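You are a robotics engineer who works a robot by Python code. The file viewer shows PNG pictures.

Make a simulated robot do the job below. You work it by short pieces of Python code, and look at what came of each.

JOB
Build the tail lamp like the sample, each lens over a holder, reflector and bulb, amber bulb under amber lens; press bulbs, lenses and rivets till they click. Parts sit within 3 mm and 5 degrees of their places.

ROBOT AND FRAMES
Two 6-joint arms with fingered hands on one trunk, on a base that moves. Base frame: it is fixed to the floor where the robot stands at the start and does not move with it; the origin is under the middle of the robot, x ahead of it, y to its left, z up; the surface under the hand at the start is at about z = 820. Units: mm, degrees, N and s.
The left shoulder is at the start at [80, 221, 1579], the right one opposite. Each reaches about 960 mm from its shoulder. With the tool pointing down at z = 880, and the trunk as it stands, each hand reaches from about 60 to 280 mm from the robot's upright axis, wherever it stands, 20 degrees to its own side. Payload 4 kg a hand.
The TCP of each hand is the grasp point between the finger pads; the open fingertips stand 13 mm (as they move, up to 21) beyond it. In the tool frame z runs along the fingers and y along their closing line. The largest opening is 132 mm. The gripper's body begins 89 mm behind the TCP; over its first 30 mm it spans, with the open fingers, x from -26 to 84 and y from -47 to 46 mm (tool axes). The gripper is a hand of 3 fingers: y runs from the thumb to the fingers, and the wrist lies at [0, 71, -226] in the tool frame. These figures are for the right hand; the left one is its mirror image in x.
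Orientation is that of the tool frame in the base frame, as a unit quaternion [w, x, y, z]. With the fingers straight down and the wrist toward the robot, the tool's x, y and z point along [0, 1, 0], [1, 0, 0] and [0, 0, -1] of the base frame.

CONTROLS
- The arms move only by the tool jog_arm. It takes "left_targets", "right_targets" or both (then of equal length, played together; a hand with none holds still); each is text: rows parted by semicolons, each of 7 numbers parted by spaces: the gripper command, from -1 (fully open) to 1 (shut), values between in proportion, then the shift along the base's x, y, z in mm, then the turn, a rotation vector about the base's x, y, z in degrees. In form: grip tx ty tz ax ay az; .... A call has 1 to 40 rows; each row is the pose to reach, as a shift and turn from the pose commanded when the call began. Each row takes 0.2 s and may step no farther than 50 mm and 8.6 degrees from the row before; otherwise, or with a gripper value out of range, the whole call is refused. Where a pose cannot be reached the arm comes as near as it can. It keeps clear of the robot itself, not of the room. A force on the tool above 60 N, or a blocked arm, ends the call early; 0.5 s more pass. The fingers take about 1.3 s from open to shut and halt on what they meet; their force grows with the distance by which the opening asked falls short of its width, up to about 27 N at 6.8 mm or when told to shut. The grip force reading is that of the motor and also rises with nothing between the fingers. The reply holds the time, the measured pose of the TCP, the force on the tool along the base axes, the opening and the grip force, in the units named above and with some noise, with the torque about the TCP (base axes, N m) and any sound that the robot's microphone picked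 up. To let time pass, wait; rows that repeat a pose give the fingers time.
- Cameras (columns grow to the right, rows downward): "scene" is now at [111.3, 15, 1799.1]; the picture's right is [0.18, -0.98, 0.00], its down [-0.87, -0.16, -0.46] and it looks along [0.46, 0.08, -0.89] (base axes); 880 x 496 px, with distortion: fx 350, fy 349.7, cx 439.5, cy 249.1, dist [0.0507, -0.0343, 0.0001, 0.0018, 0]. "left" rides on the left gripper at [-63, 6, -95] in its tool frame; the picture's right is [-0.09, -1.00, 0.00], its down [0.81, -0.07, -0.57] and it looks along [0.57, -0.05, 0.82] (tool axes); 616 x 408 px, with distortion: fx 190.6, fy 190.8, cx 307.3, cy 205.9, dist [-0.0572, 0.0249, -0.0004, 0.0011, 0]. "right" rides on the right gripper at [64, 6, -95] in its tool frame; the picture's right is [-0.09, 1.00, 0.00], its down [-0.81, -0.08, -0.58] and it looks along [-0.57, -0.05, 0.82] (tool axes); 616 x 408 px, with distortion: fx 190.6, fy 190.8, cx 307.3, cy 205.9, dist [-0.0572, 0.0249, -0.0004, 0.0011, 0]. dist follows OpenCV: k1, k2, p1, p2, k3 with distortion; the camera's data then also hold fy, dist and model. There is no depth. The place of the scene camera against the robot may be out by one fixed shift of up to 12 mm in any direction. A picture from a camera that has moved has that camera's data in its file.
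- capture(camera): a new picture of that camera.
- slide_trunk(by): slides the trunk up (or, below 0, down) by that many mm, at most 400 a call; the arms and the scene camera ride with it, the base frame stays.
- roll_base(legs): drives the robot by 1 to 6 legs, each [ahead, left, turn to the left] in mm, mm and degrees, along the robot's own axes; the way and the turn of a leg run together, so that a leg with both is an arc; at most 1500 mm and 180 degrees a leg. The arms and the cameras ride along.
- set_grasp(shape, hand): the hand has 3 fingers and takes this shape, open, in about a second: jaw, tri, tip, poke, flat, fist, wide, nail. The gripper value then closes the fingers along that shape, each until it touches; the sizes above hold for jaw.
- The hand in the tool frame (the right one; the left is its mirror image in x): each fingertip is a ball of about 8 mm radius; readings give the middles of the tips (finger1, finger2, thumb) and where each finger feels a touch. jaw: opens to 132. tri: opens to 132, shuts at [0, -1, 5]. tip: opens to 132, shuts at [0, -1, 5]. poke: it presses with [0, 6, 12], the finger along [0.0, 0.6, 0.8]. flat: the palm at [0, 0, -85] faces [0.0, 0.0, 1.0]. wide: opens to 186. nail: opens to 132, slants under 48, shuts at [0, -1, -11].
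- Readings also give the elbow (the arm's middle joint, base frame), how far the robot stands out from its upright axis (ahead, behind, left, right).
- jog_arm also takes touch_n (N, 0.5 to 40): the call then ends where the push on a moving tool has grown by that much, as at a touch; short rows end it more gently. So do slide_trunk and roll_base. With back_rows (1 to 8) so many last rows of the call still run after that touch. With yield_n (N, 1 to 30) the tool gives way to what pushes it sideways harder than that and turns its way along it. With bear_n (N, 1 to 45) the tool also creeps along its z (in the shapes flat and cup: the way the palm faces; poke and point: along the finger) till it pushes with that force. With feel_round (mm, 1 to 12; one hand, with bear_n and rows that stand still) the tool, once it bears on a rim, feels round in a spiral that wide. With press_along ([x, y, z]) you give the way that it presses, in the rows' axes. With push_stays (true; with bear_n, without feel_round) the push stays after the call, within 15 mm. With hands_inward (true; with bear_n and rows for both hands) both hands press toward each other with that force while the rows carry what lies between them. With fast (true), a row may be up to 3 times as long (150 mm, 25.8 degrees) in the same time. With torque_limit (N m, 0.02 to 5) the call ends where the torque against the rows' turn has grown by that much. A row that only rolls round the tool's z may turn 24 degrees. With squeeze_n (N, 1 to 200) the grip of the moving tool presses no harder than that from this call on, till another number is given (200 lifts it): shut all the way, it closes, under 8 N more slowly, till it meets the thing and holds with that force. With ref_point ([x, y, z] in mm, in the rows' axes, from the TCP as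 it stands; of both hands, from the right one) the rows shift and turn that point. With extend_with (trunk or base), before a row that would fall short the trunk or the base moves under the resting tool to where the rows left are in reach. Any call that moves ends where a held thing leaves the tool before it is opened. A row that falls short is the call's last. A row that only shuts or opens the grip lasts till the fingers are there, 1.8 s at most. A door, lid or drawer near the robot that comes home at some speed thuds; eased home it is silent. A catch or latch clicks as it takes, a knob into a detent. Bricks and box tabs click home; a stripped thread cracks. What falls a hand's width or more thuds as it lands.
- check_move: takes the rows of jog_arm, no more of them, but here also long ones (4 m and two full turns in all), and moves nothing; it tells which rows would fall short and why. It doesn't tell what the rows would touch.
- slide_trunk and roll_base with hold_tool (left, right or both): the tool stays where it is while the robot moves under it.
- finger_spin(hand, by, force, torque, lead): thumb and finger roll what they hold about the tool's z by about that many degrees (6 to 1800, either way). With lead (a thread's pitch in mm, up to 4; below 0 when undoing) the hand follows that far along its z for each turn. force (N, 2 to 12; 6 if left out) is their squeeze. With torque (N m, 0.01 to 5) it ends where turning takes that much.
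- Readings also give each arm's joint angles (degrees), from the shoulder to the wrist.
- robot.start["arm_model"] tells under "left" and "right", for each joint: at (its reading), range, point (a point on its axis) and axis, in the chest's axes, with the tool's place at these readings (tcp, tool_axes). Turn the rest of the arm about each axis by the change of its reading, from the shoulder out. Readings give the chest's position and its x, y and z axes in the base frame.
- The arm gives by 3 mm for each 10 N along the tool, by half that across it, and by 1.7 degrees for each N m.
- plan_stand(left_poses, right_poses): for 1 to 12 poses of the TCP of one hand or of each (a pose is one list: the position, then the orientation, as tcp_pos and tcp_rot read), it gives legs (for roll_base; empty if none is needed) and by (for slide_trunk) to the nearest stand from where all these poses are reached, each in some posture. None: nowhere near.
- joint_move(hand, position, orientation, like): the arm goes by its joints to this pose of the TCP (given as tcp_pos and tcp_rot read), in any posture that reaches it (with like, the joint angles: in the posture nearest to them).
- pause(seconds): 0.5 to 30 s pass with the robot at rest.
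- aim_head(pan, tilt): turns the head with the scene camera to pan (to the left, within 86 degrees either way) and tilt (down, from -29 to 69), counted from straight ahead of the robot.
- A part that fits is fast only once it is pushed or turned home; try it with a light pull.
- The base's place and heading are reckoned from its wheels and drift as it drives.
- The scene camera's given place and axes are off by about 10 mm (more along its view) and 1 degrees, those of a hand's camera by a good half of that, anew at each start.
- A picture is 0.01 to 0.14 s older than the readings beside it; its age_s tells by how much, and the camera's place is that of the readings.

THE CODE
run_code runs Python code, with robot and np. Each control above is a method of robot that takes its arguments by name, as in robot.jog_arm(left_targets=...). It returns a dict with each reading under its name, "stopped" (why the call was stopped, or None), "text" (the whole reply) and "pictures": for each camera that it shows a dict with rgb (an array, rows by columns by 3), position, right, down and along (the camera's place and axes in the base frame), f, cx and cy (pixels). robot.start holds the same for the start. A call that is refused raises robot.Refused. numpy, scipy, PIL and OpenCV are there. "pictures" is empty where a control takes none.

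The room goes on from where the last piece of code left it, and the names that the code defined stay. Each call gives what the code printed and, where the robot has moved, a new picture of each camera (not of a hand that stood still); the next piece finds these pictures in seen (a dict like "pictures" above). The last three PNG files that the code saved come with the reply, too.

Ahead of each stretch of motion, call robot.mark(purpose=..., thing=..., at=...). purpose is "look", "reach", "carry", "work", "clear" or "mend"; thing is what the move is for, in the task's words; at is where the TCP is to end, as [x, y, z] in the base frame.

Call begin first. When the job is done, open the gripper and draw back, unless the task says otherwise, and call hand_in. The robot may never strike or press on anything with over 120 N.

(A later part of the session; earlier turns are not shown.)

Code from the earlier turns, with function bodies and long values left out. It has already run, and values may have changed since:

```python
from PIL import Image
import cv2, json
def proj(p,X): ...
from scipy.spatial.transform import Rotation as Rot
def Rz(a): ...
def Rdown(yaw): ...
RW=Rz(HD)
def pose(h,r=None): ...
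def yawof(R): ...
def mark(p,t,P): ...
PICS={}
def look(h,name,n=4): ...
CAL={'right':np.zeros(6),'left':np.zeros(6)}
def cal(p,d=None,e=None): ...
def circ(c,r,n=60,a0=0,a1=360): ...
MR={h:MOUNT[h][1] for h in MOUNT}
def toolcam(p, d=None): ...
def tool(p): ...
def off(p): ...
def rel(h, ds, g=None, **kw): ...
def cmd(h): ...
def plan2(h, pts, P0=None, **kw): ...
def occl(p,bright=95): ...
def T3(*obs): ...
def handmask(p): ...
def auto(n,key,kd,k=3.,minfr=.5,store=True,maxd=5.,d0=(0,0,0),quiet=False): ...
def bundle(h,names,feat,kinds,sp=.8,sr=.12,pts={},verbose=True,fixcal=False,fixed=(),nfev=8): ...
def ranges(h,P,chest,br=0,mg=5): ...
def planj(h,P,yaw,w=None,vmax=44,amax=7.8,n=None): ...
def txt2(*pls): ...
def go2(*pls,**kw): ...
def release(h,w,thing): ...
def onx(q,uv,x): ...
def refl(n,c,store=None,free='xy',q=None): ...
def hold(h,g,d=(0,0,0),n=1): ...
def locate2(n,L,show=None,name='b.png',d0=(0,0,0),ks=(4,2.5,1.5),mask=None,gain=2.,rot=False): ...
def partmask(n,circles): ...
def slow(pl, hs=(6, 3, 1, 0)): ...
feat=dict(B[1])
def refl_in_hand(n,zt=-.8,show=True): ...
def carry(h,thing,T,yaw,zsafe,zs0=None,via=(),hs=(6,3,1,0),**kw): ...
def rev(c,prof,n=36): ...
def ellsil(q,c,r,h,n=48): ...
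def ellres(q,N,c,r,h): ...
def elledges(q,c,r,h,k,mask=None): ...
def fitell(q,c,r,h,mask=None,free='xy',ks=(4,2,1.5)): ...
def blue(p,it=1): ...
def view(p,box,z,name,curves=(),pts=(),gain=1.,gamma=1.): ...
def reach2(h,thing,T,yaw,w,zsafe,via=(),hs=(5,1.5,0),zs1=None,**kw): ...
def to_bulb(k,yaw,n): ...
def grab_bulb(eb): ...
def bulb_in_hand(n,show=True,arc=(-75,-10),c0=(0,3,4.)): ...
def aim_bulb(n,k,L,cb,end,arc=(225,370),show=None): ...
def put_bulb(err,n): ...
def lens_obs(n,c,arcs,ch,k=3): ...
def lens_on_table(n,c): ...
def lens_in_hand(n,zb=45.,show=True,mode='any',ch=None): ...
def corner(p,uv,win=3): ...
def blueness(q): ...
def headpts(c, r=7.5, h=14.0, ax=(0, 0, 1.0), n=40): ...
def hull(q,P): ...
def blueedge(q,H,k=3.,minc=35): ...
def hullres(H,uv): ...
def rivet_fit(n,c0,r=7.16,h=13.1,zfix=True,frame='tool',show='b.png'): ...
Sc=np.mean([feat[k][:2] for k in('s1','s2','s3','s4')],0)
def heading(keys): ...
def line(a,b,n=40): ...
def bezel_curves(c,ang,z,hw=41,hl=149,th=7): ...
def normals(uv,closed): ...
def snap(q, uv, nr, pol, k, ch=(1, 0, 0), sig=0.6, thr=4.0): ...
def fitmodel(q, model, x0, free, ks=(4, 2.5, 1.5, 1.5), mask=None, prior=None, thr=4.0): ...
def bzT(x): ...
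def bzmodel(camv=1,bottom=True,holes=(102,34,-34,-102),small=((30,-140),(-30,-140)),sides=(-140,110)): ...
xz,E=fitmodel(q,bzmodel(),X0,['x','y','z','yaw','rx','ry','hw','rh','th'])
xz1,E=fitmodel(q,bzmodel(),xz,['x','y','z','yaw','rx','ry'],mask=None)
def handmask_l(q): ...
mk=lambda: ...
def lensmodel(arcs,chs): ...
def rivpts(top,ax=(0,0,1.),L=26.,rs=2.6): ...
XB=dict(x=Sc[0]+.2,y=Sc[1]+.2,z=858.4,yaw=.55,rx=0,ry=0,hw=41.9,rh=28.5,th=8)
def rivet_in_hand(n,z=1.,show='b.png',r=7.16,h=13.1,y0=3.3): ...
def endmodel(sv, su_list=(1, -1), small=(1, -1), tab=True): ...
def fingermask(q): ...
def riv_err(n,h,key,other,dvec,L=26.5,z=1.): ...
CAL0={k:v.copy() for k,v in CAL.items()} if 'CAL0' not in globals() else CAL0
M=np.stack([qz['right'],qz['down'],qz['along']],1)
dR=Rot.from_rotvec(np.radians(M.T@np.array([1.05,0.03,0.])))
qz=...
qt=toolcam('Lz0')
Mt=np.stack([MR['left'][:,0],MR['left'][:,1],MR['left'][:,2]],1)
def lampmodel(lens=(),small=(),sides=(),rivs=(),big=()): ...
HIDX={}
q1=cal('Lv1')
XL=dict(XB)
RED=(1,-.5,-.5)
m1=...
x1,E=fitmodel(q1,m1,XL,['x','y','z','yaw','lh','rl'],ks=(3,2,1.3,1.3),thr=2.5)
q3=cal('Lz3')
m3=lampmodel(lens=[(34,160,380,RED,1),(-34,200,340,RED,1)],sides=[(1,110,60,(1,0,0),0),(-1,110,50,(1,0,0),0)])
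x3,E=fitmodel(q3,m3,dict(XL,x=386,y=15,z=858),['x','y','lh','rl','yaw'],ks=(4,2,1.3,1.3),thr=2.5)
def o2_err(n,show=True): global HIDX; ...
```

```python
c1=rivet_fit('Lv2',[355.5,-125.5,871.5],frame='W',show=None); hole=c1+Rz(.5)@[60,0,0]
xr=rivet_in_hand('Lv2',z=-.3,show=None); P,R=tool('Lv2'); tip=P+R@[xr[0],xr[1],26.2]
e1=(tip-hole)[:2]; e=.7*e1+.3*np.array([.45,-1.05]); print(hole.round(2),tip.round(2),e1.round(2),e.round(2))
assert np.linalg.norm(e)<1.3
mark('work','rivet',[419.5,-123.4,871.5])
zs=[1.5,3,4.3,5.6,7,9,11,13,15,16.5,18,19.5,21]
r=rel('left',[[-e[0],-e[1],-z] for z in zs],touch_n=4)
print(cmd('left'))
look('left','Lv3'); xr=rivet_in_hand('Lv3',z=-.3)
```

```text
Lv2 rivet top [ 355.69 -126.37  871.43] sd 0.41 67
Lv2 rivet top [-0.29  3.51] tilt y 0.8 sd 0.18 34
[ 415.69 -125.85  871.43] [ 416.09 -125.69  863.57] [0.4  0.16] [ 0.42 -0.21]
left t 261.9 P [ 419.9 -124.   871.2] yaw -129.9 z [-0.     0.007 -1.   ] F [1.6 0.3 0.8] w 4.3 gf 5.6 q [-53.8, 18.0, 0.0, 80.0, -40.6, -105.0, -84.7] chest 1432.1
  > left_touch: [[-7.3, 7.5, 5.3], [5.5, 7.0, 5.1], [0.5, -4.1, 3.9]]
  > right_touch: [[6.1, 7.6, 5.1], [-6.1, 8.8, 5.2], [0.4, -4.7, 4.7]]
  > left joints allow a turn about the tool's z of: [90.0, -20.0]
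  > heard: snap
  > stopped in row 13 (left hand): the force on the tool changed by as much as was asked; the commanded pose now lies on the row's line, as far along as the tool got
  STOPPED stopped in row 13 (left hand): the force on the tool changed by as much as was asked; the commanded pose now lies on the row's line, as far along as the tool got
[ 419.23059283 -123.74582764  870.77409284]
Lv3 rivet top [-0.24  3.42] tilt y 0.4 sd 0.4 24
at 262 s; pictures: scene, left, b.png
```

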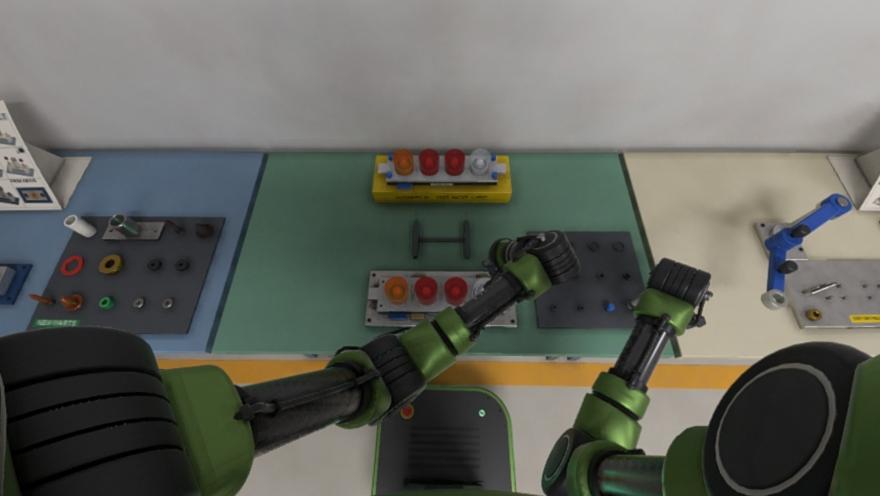

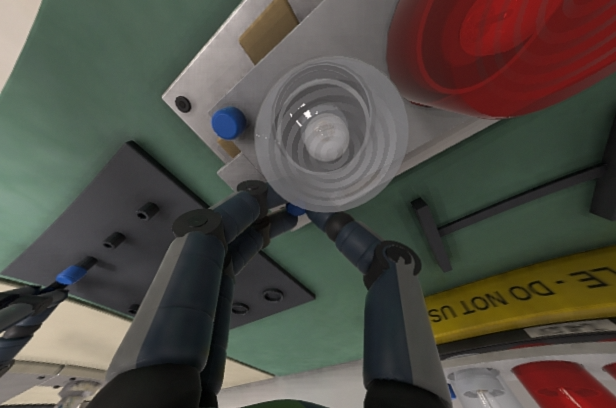

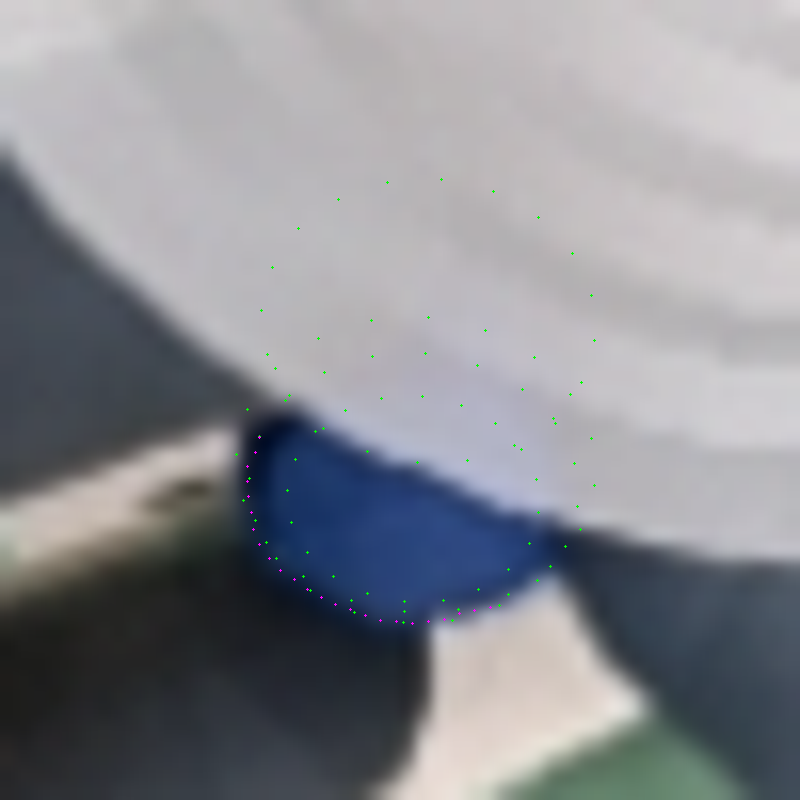

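```python
mark('work','rivet',pose('left')[0]+[0,0,1])
r=rel('left',[[0,0,1.2]]*3)
Fz=(np.array(r['left_mean force'])@RW)[2]; print('pull',Fz)
assert Fz<-1.
release('left',22,'rivet')
P0=cmd('left'); Tl=np.array([420.,450,975])
pl=plan2('left',[[P0[0]+1,P0[1]-1,905],[P0[0]+14,P0[1]-6,945],[435,100,950],Tl],P0=P0,yaw=-130,w=70,gspan=(.3,.9),rnd=16)
R0=pose('left')[1]; n=len(pl['seq']); ys=np.interp(np.arange(n),[0,1,3,6,n-1],[0,0,-9,-10,10])
pl['seq']=[(g,P_,Rz(y)@R0) for (g,P_,_),y in zip(pl['seq'],ys)]; pl['yaw']=-120
yr=205; Tr=np.r_[feat['o3'][:2],890.5]-np.r_[(Rdown(yr)@[.4,4.0,0])[:2],0]-[.6,.4,0]
P0r=cmd('right')
pr=slow(plan2('right',[[P0r[0],P0r[1],905],[362,-190,945],[Tr[0]-4,Tr[1]+3,945],Tr+[0,0,7]],P0=P0r,yaw=yr,yspan=(.08,.88),rnd=16),(3,1,0))
N=max(len(pl['seq']),len(pr['seq']))
for i in range(N):
    a=pl['seq'][min(i,len(pl['seq'])-1)]; b=pr['seq'][min(i,len(pr['seq'])-1)]
    wl=a[1]+a[2]@[0,71,-226]; wr=b[1]+b[2]@[0,71,-226]
    print(a[1].round(0),round(yawof(a[2])),b[1].round(0),round(yawof(b[2])),round(np.linalg.norm((wl-wr)[:2])))
print(robot.check_move(**txt2(pl,pr))['text'][:600])
```

```text
left t 262.6 P [ 419.9 -123.9  871.6] yaw -129.9 z [-0.     0.007 -1.   ] F [ 0.8 -0.7 -2.1] w 4.3 gf 5.7 q [-53.8, 17.9, 0.0, 80.1, -40.6, -105.1, -84.7] chest 1432.1
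  > left_mean force: [0.65, 0.06, -1.67]
  > left_touch: [[-7.1, 6.6, 5.0], [6.6, 7.1, 5.5], [-0.5, -3.7, 3.7]]
  > right_mean force: [-0.34, -0.61, -0.01]
  > right_touch: [[6.1, 9.0, 5.0], [-6.0, 8.5, 4.7], [-0.1, -4.4, 5.6]]
  > left joints allow a turn about the tool's z of: [90.0, -20.0]
pull -1.6699999999999997
left t 263.8 P [ 419. -124.  872.] yaw -129.9 z [-0.     0.007 -1.   ] F [0.1 0.3 0.2] w 20.6 gf 0.2 q [-53.8, 17.9, 0.0, 80.2, -40.7, -105.2, -84.8] chest 1432.2
  > left_mean force: [0.43, -0.24, -1.25]
  > right_mean force: [0.02, 0.09, 0.12]
  > right_touch: [[5.6, 8.3, 5.1], [-6.4, 7.6, 5.0], [0.0, -4.6, 5.2]]
  > left joints allow a turn about the tool's z of: [90.0, -20.0]
[ 420. -124.  888.] -130 [ 370. -449.  873.] 120 211
[ 426. -126.  919.] -130 [ 369. -442.  903.] 120 202
[ 434. -108.  945.] -134 [ 368. -403.  912.] 125 192
[434. -69. 946.] -139 [ 367. -363.  918.] 131 201
[434. -29. 947.] -139 [ 366. -323.  924.] 137 209
[435.  11. 948.] -140 [ 365. -284.  931.] 144 217
[435.  51. 949.] -140 [ 364. -244.  937.] 150 225
[435.  91. 950.] -138 [ 362. -204.  943.] 156 233
[434. 131. 952.] -136 [ 361. -164.  945.] 162 239
[432. 171. 955.] -134 [ 361. -124.  945.] 168 245
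[430. 211. 958.] -133 [360. -83. 945.] 175 251
[429. 251. 961.] -131 [359. -43. 945.] -179 257
[427. 291. 964.] -129 [358.  -3. 945.] -173 263
[425. 330. 966.] -127 [357.  37. 945.] -167 268
[423. 370. 969.] -125 [356.  77. 945.] -161 273
[422. 410. 972.] -124 [355. 118. 945.] -155 277
[421. 437. 974.] -122 [355. 156. 937.] -155 266
[420. 450. 975.] -120 [357. 156. 911.] -155 276
[420. 450. 975.] -120 [358. 155. 898.] -155 277
[420. 450. 975.] -120 [358. 155. 894.] -155 277
[420. 450. 975.] -120 [358. 155. 892.] -155 277
[420. 450. 975.] -120 [358. 155. 890.] -155 277
every row is in reach
left fingertips at the last pose, as now bent (base frame): [[297.0, 511.0, 969.0], [321.0, 508.0, 970.0], [315.0, 548.0, 971.0]]
right fingertips at the last pose, as now bent (base frame): [[368.0, 216.0, 885.0], [350.0, 232.0, 885.0], [373.0, 240.0, 885.0]]
at 264 s; pictures: scene, left
```

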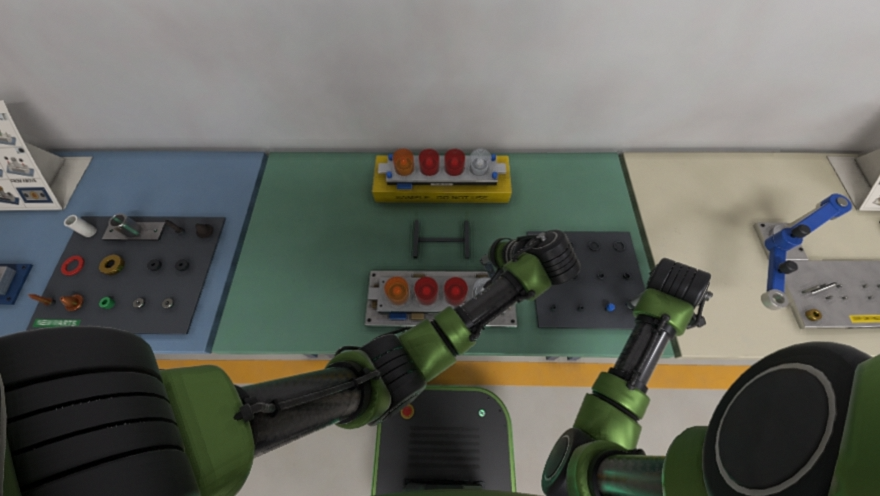

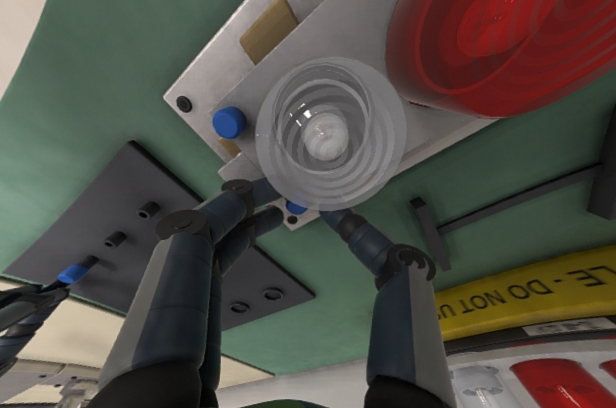

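```python
g_,_,R_=pr['seq'][0]
pr['seq']=[(g_,P0r+[0,0,9],R_),(g_,P0r+[0,0,24],R_)]+pr['seq'][1:]
mark('carry','rivet',Tr)
r=go2(pl,pr)
look('right','Rv4'); q=cal('Rv4'); P,R=tool('Rv4'); print(P)
xr=rivet_in_hand('Rv4',z=.5,y0=4)
tip=P+R@[xr[0],xr[1],27.]
XL.update(x=Sc[0],y=Sc[1],yaw=.55)
view(q,(170,0,450,280),4,'a.png',bezel_curves([XB['x'],XB['y']],XB['yaw'],858.4,41.9,149,8)+[circ(tip,2.4,12),circ(np.r_[feat['s1'][:2],901.8],27.3)],gain=1.4)
```

```text
left t 269.6 P [420.  449.3 974.4] yaw -119.9 z [ 0.003  0.001 -1.   ] F [ 0.1 -0.4  0.1] w 70.0 gf 0.1 q [28.4, -0.6, 0.0, 121.6, -19.7, -85.5, -153.3] chest 1432.9
  > right_touch: [[5.2, 7.8, 5.5], [-6.1, 7.8, 4.8], [0.0, -3.2, 3.9]]
  > left joints allow a turn about the tool's z of: [10.0, -60.0]
  > right joints allow a turn about the tool's z of: [80.0, -20.0]
right t 269.6 P [357.5 154.9 890.8] yaw -155.0 z [-0.003 -0.003 -1.   ] F [ 0.3 -0.3 -0.5] w 4.8 gf 5.4 q [-58.1, 4.5, 0.0, 101.1, -21.7, -71.9, -146.2] chest 1432.9
  > right_touch: [[5.2, 7.8, 5.5], [-6.1, 7.8, 4.8], [0.0, -3.2, 3.9]]
  > left joints allow a turn about the tool's z of: [10.0, -60.0]
  > right joints allow a turn about the tool's z of: [80.0, -20.0]
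[359.18712123 156.38870498 890.47831105]
Rv4 rivet top [0.41 3.88] tilt y -2.9 sd 0.17 30
at 270 s; pictures: scene, right, left, b.png, a.png
```

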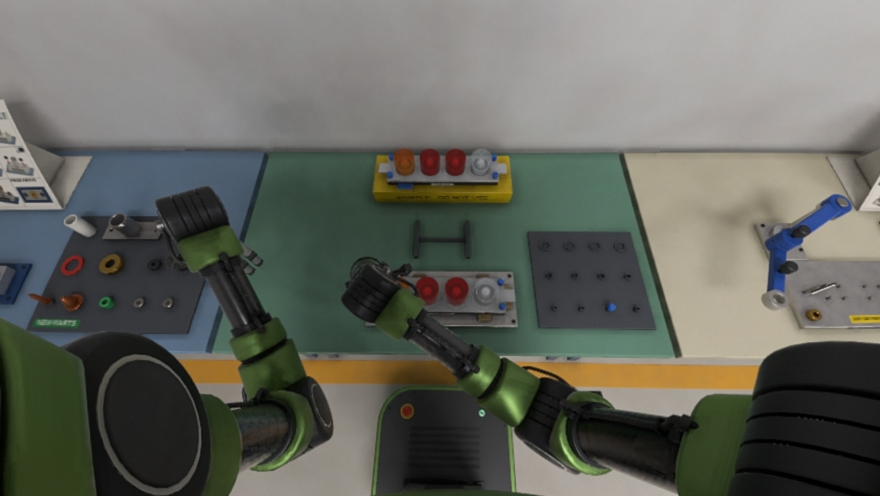

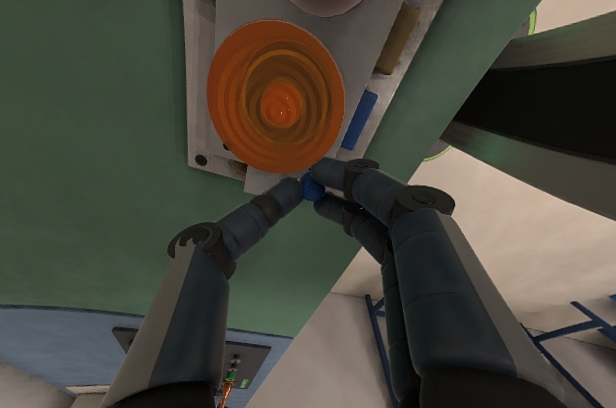

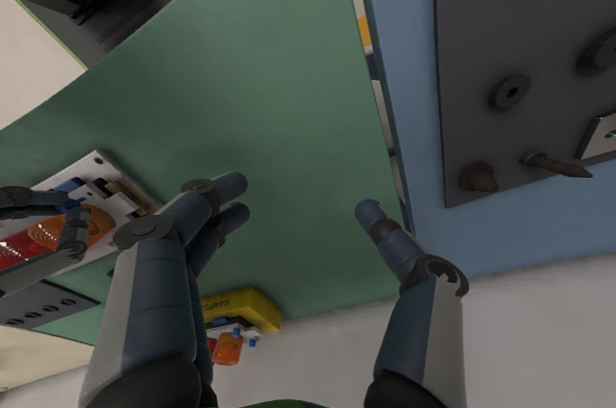

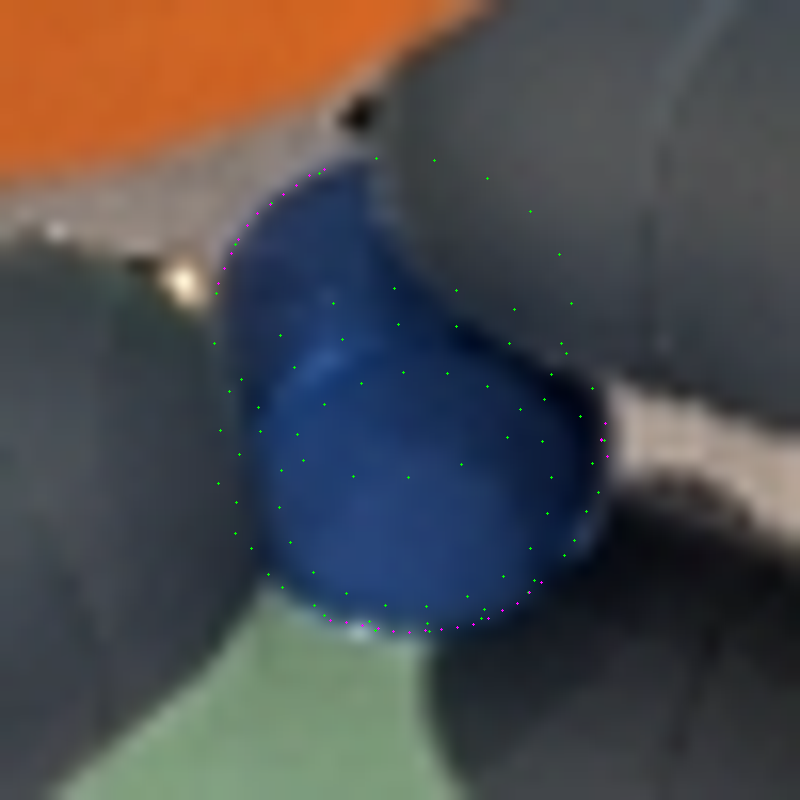

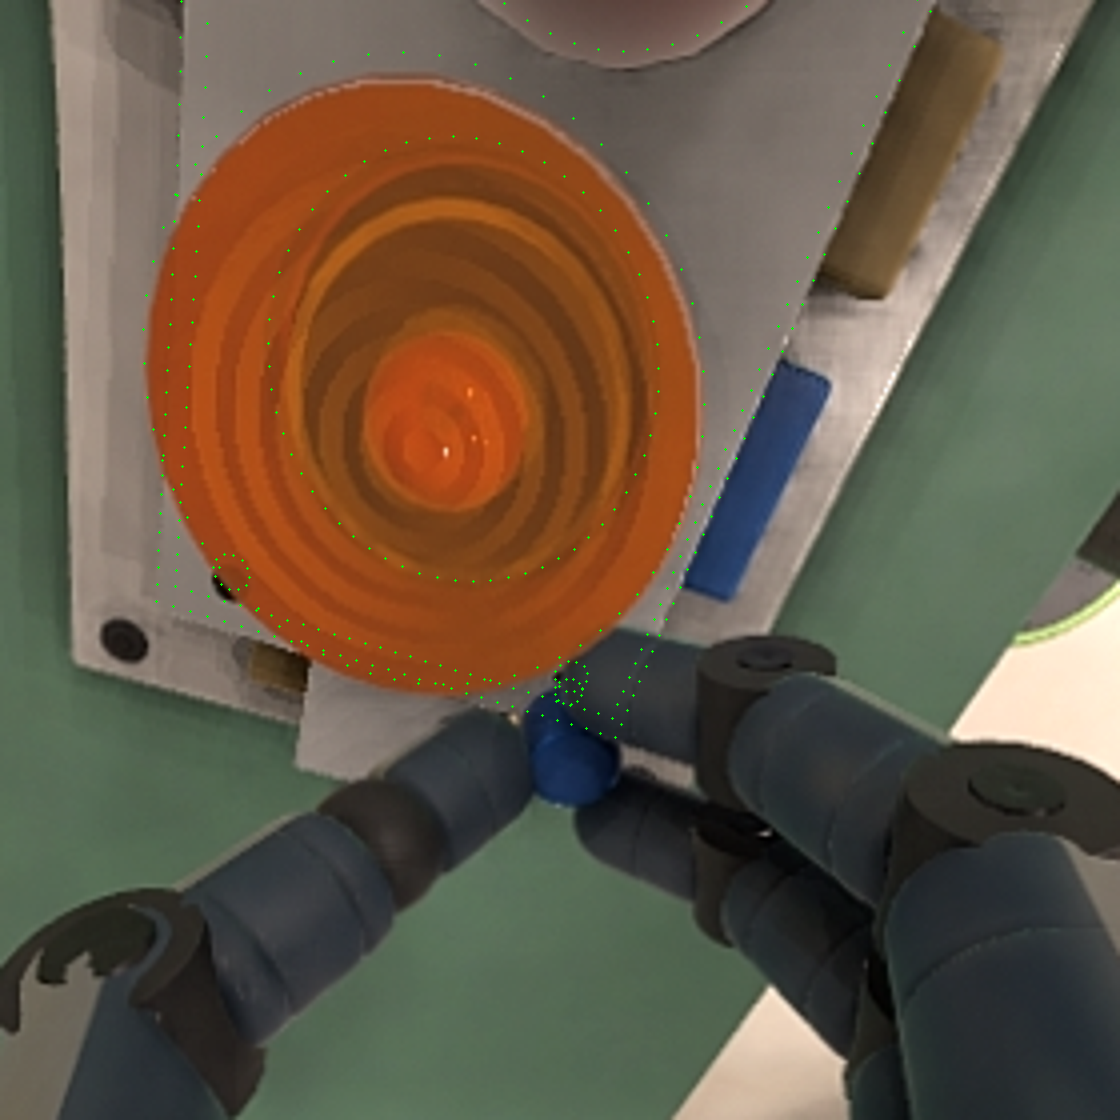

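```python
HIDX={}
m=lampmodel(lens=[(102,0,360,(1,0,-1),1)],sides=[(1,100,55,(1,0,0),0),(-1,135,60,(1,0,0),0)])
fm=fingermask(q)&~(q['rgb'][...,0].astype(int)-q['rgb'][...,2]>40)
x0=dict(XL,y=XL['y']+2.2,x=XL['x']+.5,rl=27.15)
xa,E=fitmodel(q,m,x0,['x','y','z','yaw'],ks=(4,2.5,1.5,1.3),thr=2.)
xb_,E=fitmodel(q,m,xa,['x','y','z','yaw','lh'],ks=(1.5,1.3),thr=2.)
tip=P+R@[xr[0],xr[1]+26.5*np.tan(np.radians(xr[2]))*.7,27.]
for x_ in(xa,xb_):
    hole=bzT(x_)([[-30,140,0]])[0]; print(hole.round(2),(tip-hole).round(2))
hs=[circ(bzT(xa)([[u,140,0]])[0],2.95,24) for u in(-30,30)]
view(q,(210,125,330,205),9,'a.png',hs+[circ(tip,2.4,8)],E,gain=1.6)
look('left','Lv4'); ql=cal('Lv4'); u,v=proj(ql,tip[None])[0]
view(ql,(int(u)-30,int(v)-28,int(u)+30,int(v)+22),18,'b.png',[circ(tip,2.4,8),circ(tip+[0,0,13],2.4,8),hs[0][::3],hs[1][::3]],gain=2.)
print(cmd('right'))
```

```text
{'x': 387.36, 'y': 15.22, 'z': 858.21, 'yaw': 1.18} in 0.89 101
    [('L102', 72, 0.04), ('side1', 8, 0.05), ('side-1', 21, -0.57)]
{'x': 387.35, 'y': 15.21, 'z': 857.87, 'yaw': 1.17, 'lh': 43.76} in 0.89 101
    [('L102', 72, 0.03), ('side1', 8, 0.27), ('side-1', 21, -0.44)]
[354.49 154.57 858.21] [2.09 0.16 5.28]
[354.49 154.57 857.87] [2.09 0.16 5.62]
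[358.71584732 155.56741431 890.28380357]
at 270 s; pictures: scene, a.png, b.png
```

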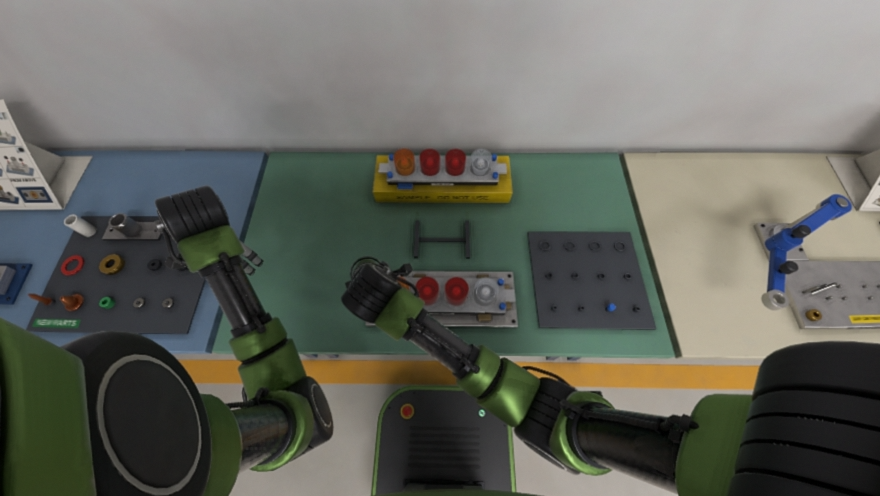

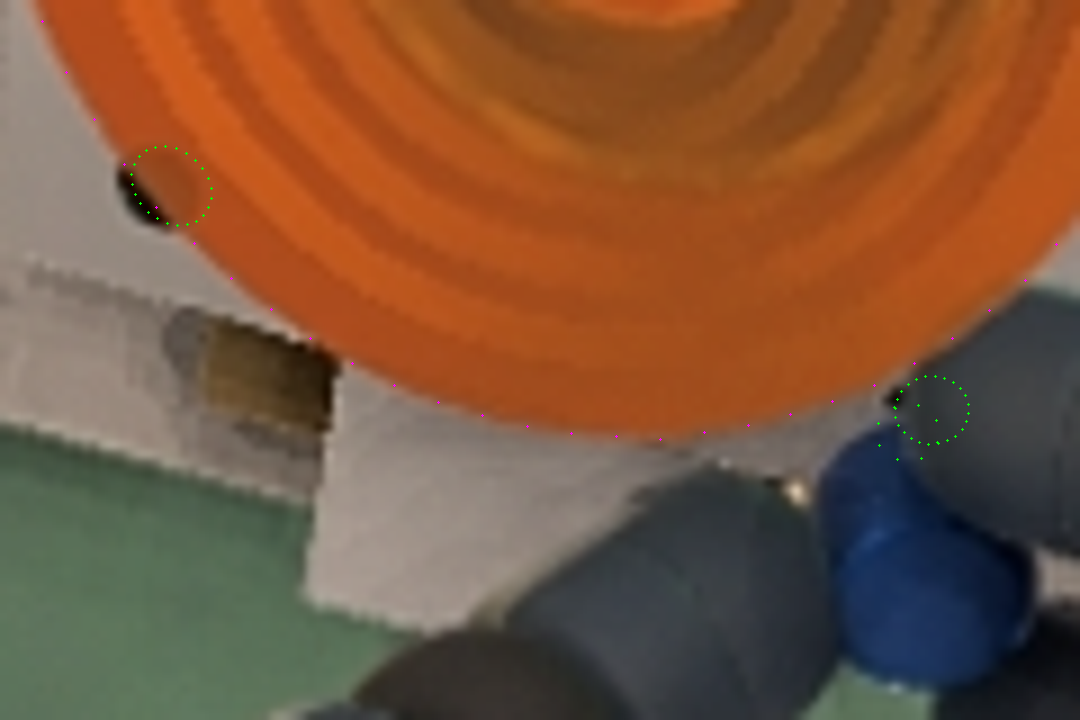

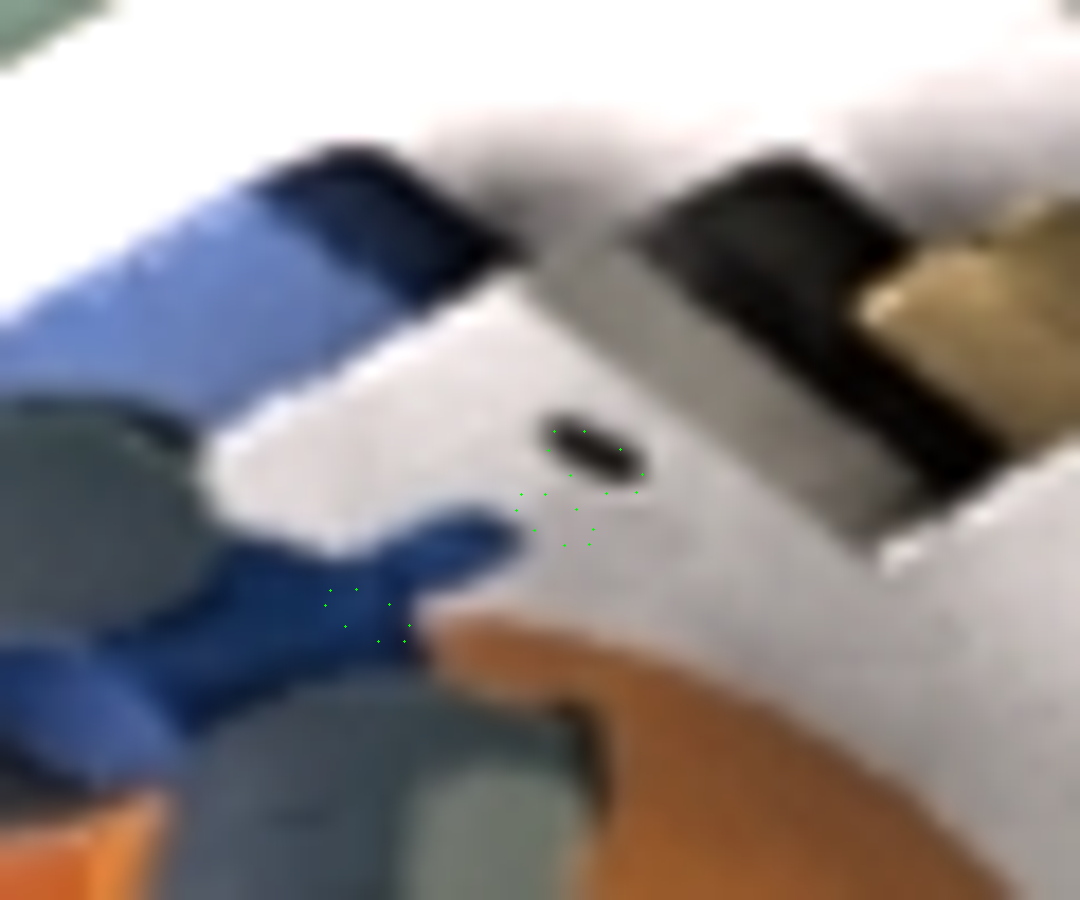

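```python
mark('carry','rivet',[357,155.6,885.5])
r=rel('right',[[-1.4,.1,-2.6],[-1.7,.1,-4.8]])
look('right','Rv5'); q=cal('Rv5'); P,R=tool('Rv5'); xr=rivet_in_hand('Rv5',z=.5,y0=4,show=None)
xa,E=fitmodel(q,m,xa,['x','y','z','yaw'],ks=(4,2.5,1.5,1.3),thr=2.)
tip=P+R@[xr[0],xr[1]+24*np.tan(np.radians(xr[2]))*.7,24.]
hole=bzT(xa)([[-30,140,0]])[0]; print(hole.round(2),(tip-hole).round(2),'with hole offset',(tip-hole-[.8,.35,0]).round(2))
hs=[circ(bzT(xa)([[u,140,0]])[0]+[.8,.35,0],2.95,24) for u in(-30,30)]
view(q,(210,125,330,205),9,'a.png',hs+[circ(tip,2.4,8)],E,gain=1.6)
look('left','Lv5'); ql=cal('Lv5'); u,v=proj(ql,hole[None])[0]
view(ql,(int(u)-30,int(v)-20,int(u)+20,int(v)+22),22,'b.png',[line(tip,tip+[0,0,20],11),hs[0][::3]],gain=2.)
```

```text
right t 270.6 P [357.4 156.5 884.8] yaw -155.0 z [-0.003 -0.003 -1.   ] F [-0.6 -0.2 -0.4] w 5.0 gf 4.4 q [-58.4, 4.3, 0.0, 100.5, -22.0, -71.3, -145.5] chest 1432.9
  > right_touch: [[6.1, 7.4, 4.8], [-6.5, 8.0, 4.7], [0.3, -4.6, 4.2]]
  > right joints allow a turn about the tool's z of: [80.0, -20.0]
Rv5 rivet top [0.31 3.76] tilt y -2.3 sd 0.16 33
{'x': 387.73, 'y': 14.14, 'z': 859.14, 'yaw': 1.28} in 0.89 95
    [('L102', 72, 0.04), ('side1', 4, 0.03), ('side-1', 19, -0.58)]
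[354.61 153.44 859.14] [-0.27  1.26  2.96] with hole offset [-1.07  0.91  2.96]
at 271 s; pictures: scene, right, a.png, b.png
```

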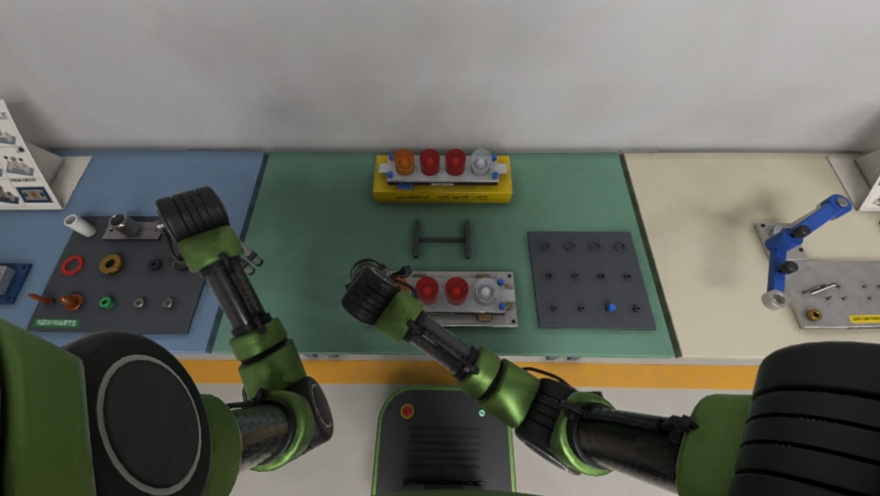

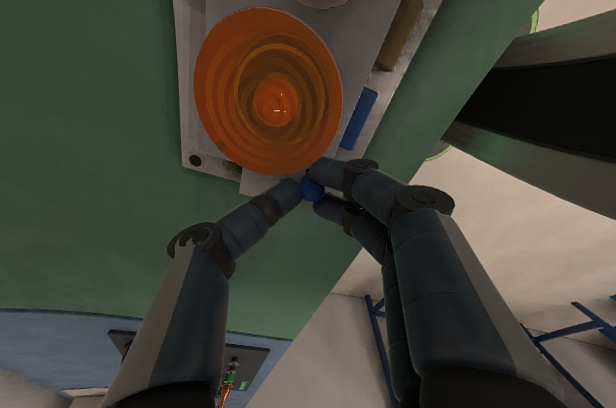

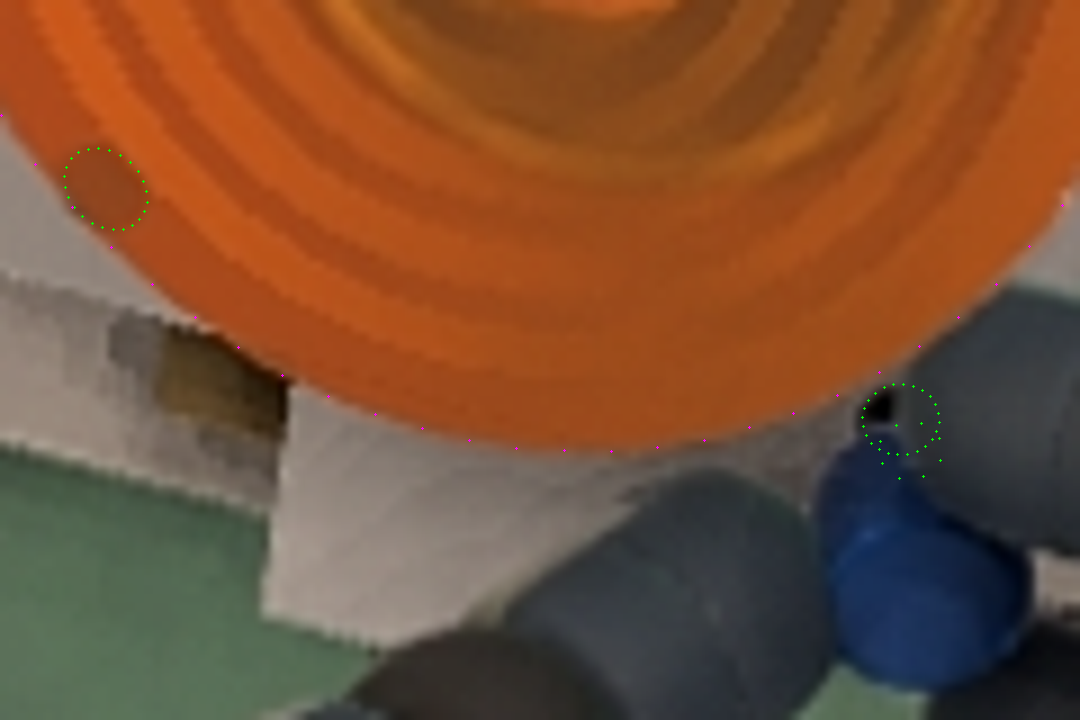

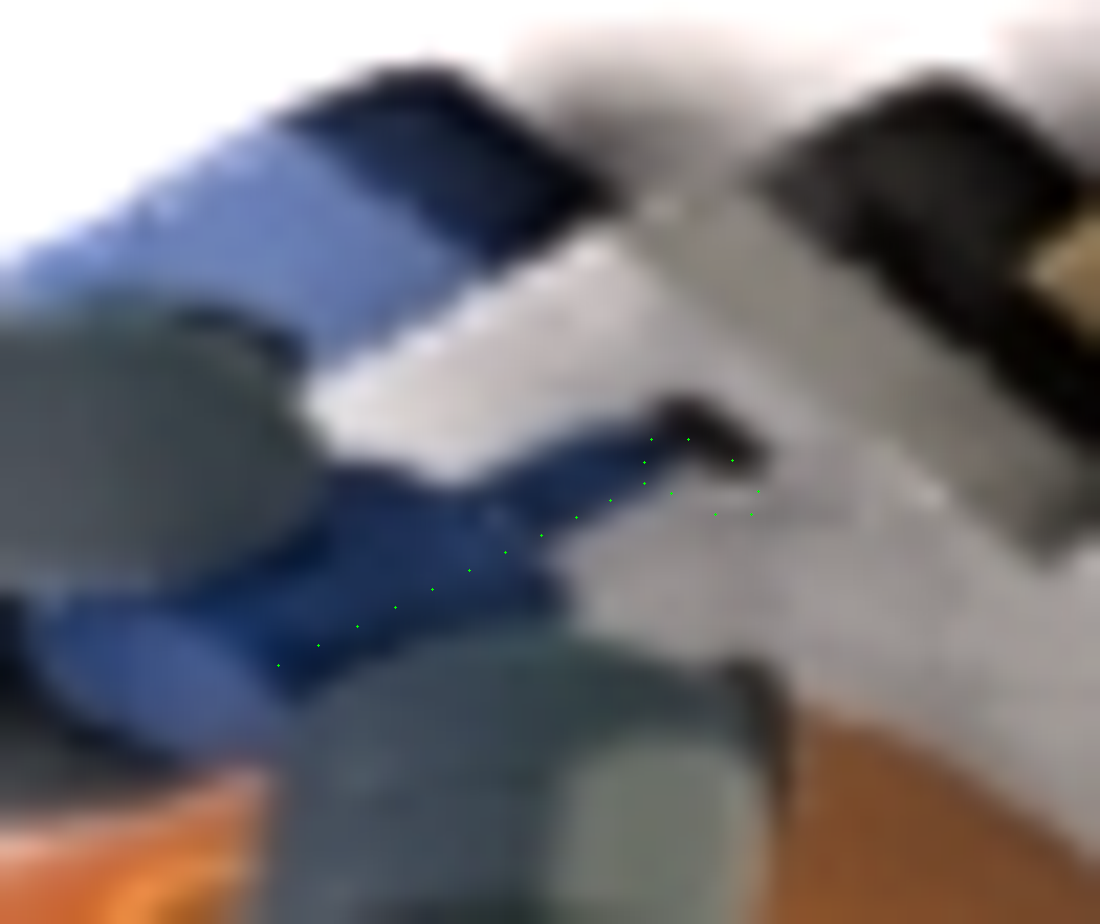

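```python
mark('work','rivet',[357.8,154.8,871])
zs=[.4,1.6,3,4.5,6.5,8.5,10.5,12,13.5,15,16.5]
r=rel('right',[[.85,-.8,-z] for z in zs],touch_n=4)
print(cmd('right'))
```

```text
right t 272.4 P [357.7 154.8 883. ] yaw -155.0 z [-0.003 -0.003 -1.   ] F [-0.5  0.   0.8] w 6.2 gf 5.9 q [-58.2, 4.1, 0.0, 100.2, -21.9, -70.9, -145.5] chest 1432.8
  > right_touch: [[5.9, 8.1, 4.9], [-5.7, 8.0, 3.6], [-0.2, -3.9, 3.4]]
  > right joints allow a turn about the tool's z of: [80.0, -20.0]
  > stopped in row 6 (right hand): the force on the tool changed by as much as was asked; the commanded pose now lies on the row's line, as far along as the tool got
  STOPPED stopped in row 6 (right hand): the force on the tool changed by as much as was asked; the commanded pose now lies on the row's line, as far along as the tool got
[357.72075948 154.89343758 881.95047024]
at 272 s; pictures: scene
```

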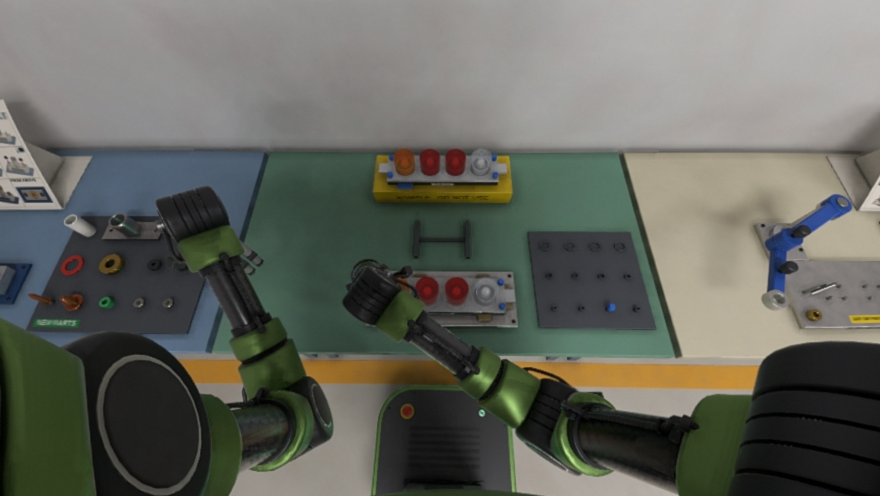

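```python
look('right','Rv6'); q=cal('Rv6'); P,R=tool('Rv6'); xr=rivet_in_hand('Rv6',z=.5,y0=4,show='c.png')
xa,E=fitmodel(q,m,xa,['x','y','z','yaw'],ks=(4,2.5,1.5,1.3),thr=2.)
tip=P+R@[xr[0],xr[1]+24*np.tan(np.radians(xr[2]))*.7,24.]
hole=bzT(xa)([[-30,140,0]])[0]; print(P,hole.round(2),(tip-hole).round(2),'with hole offset',(tip-hole-[.8,.35,0]).round(2))
hs=[circ(bzT(xa)([[u,140,0]])[0]+[.8,.35,0],2.95,24) for u in(-30,30)]
ims=[view(cal(n),(290,155,335,205),12,None,gain=2.) for n in('Rv5','Rv6')]
Image.fromarray(np.hstack([np.array(i) for i in ims])).save('a.png')
look('left','Lv6'); ql=cal('Lv6'); u,v=proj(ql,hole[None])[0]
ims=[view(cal(n),(int(u)-32,int(v)-14,int(u)+10,int(v)+18),22,None,gain=2.) for n in('Lv5','Lv6')]
Image.fromarray(np.vstack([np.array(i) for i in ims])).save('b.png')
```

```text
Rv6 rivet top [0.21 4.67] tilt y -14.6 sd 0.87 33
{'x': 387.77, 'y': 14.96, 'z': 858.85, 'yaw': 1.6} in 0.95 91
    [('L102', 72, 0.04), ('side1', 5, 0.3), ('side-1', 14, -0.58)]
[357.33632405 155.96204684 883.01444763] [353.88 154.07 858.85] [3.19 1.52 0.17] with hole offset [2.39 1.17 0.17]
at 272 s; pictures: c.png, a.png, b.png
```

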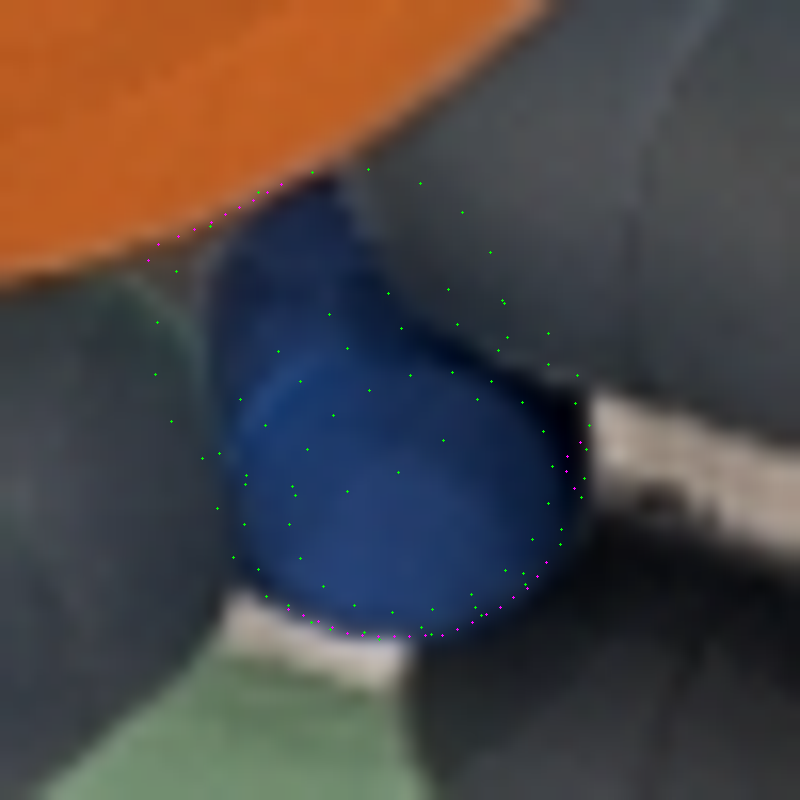

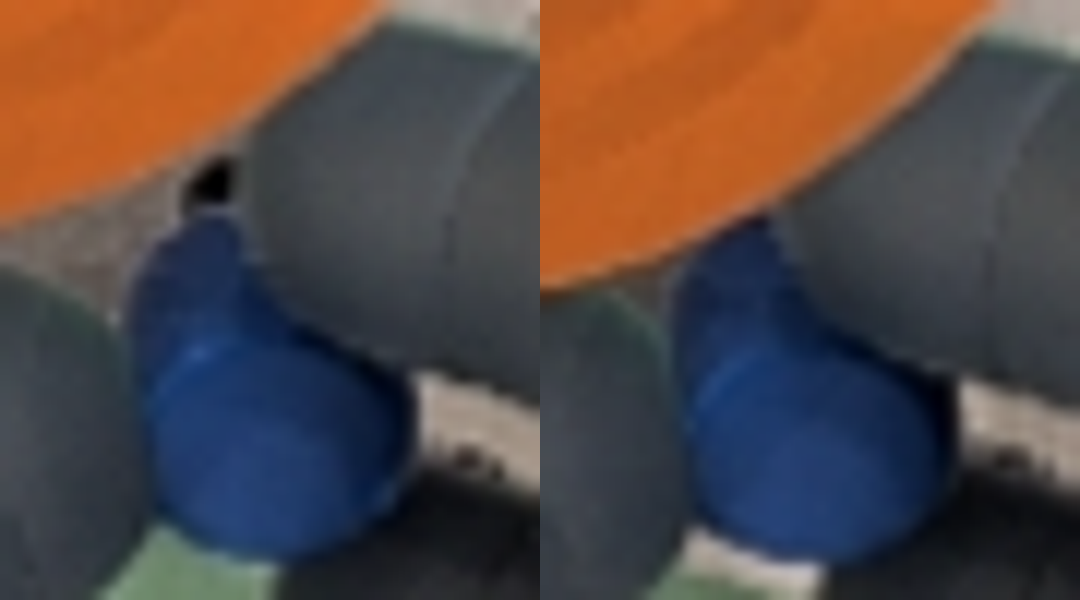

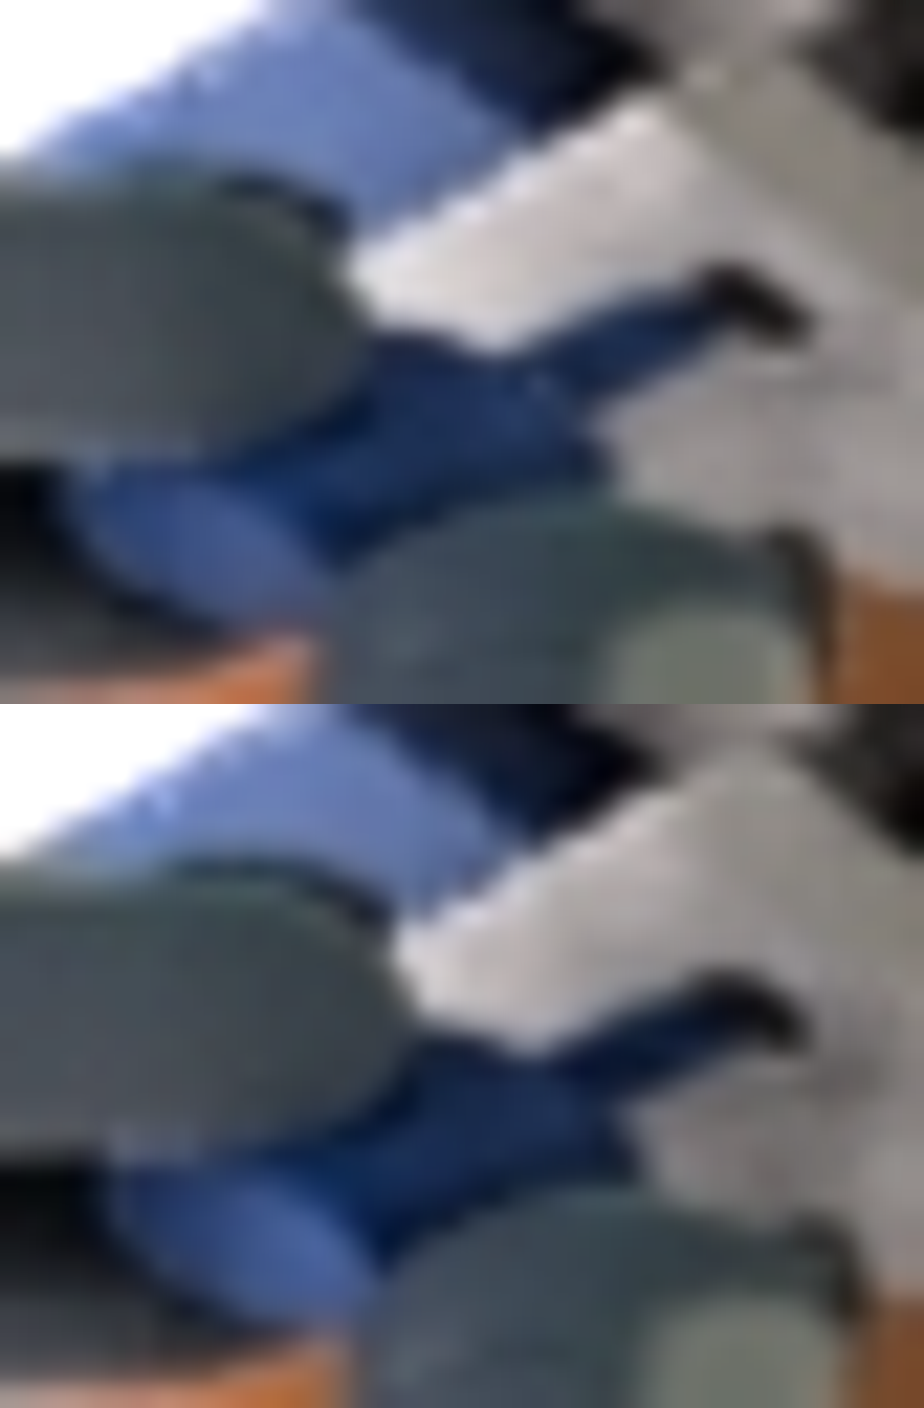

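```python
ml=lampmodel(lens=[(102,0,360,(1,0,-1),1)])
for n in('Rv4','Rv5','Rv6'):
    q=cal(n); P,R=tool(n); x_,_=fitmodel(q,ml,dict(xa,yaw=.55,y=xa['y']-.1,x=xa['x']-1.5),['x','y','z'],ks=(4,2.5,1.3),thr=2.)
    hole=bzT(x_)([[-30,140,0]])[0]; print(n,'hole in tool',(R.T@(hole-P)).round(2),'tip-hole',(P+R@[.35,3.15,24]-hole).round(2), 'px',proj(q,hole[None]).round(2))
# left view
ql=cal('Lv6'); h0=np.array([355.3,154.3,858.4]); p0=proj(ql,h0[None])[0]
J=np.stack([proj(ql,(h0+e)[None])[0]-p0 for e in np.eye(3)],1); print(J.round(2))
im4=PICS['Lv4']['rgb'].astype(float).mean(2); 
u0,v0=int(round(p0[0])),int(round(p0[1]))
sub=im4[v0-5:v0+4,u0-4:u0+6]; wgt=np.clip(np.percentile(sub,70)-sub-15,0,None); yy,xx=np.mgrid[v0-5:v0+4,u0-4:u0+6]
keep=(blueness(PICS['Lv4'])[v0-5:v0+4,u0-4:u0+6]<8); wgt*=keep; hc=np.array([(wgt*xx).sum(),(wgt*yy).sum()])/wgt.sum(); print('hole px',hc,p0)
def sv(n,pts,cur):
    qq=dict(cal(n)); return np.array(view(qq,(u0-14,v0-8,u0+8,v0+8),44,None,cur,pts,gain=2.2))
off=hc-p0
rings=[proj(ql,circ(h0,2.95,24))+off,proj(ql,line(h0+[2.4,0,0],h0+[2.4,0,12],13))+off,proj(ql,line(h0-[2.4,0,0],h0+[-2.4,0,12],13))+off]
Image.fromarray(np.vstack([sv(n,rings,[]) for n in('Lv4','Lv6')])).save('a.png')
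```

```text
{'x': 386.2, 'y': 15.18, 'z': 858.27} in 0.99 72
    [('L102', 72, 0.06)]
Rv4 hole in tool [-0.45  4.41 32.23] tip-hole [ 1.52 -0.18  8.23] px [[312.5  170.44]]
{'x': 386.38, 'y': 14.11, 'z': 859.2} in 1.0 72
    [('L102', 72, 0.04)]
Rv5 hole in tool [ 1.4   2.83 26.89] tip-hole [-0.72  0.82  2.89] px [[310.14 171.46]]
{'x': 385.89, 'y': 14.91, 'z': 858.87} in 1.0 72
    [('L102', 72, -0.06)]
Rv6 hole in tool [ 0.03  2.99 24.16] tip-hole [-0.02 -0.35  0.16] px [[310.59 174.97]]
[[ 0.76  0.47 -0.74]
 [ 0.57 -0.25  0.38]]
hole px [ 89.95718974 193.38847454] [ 89.88199713 194.73901267]
at 272 s; pictures: a.png
```

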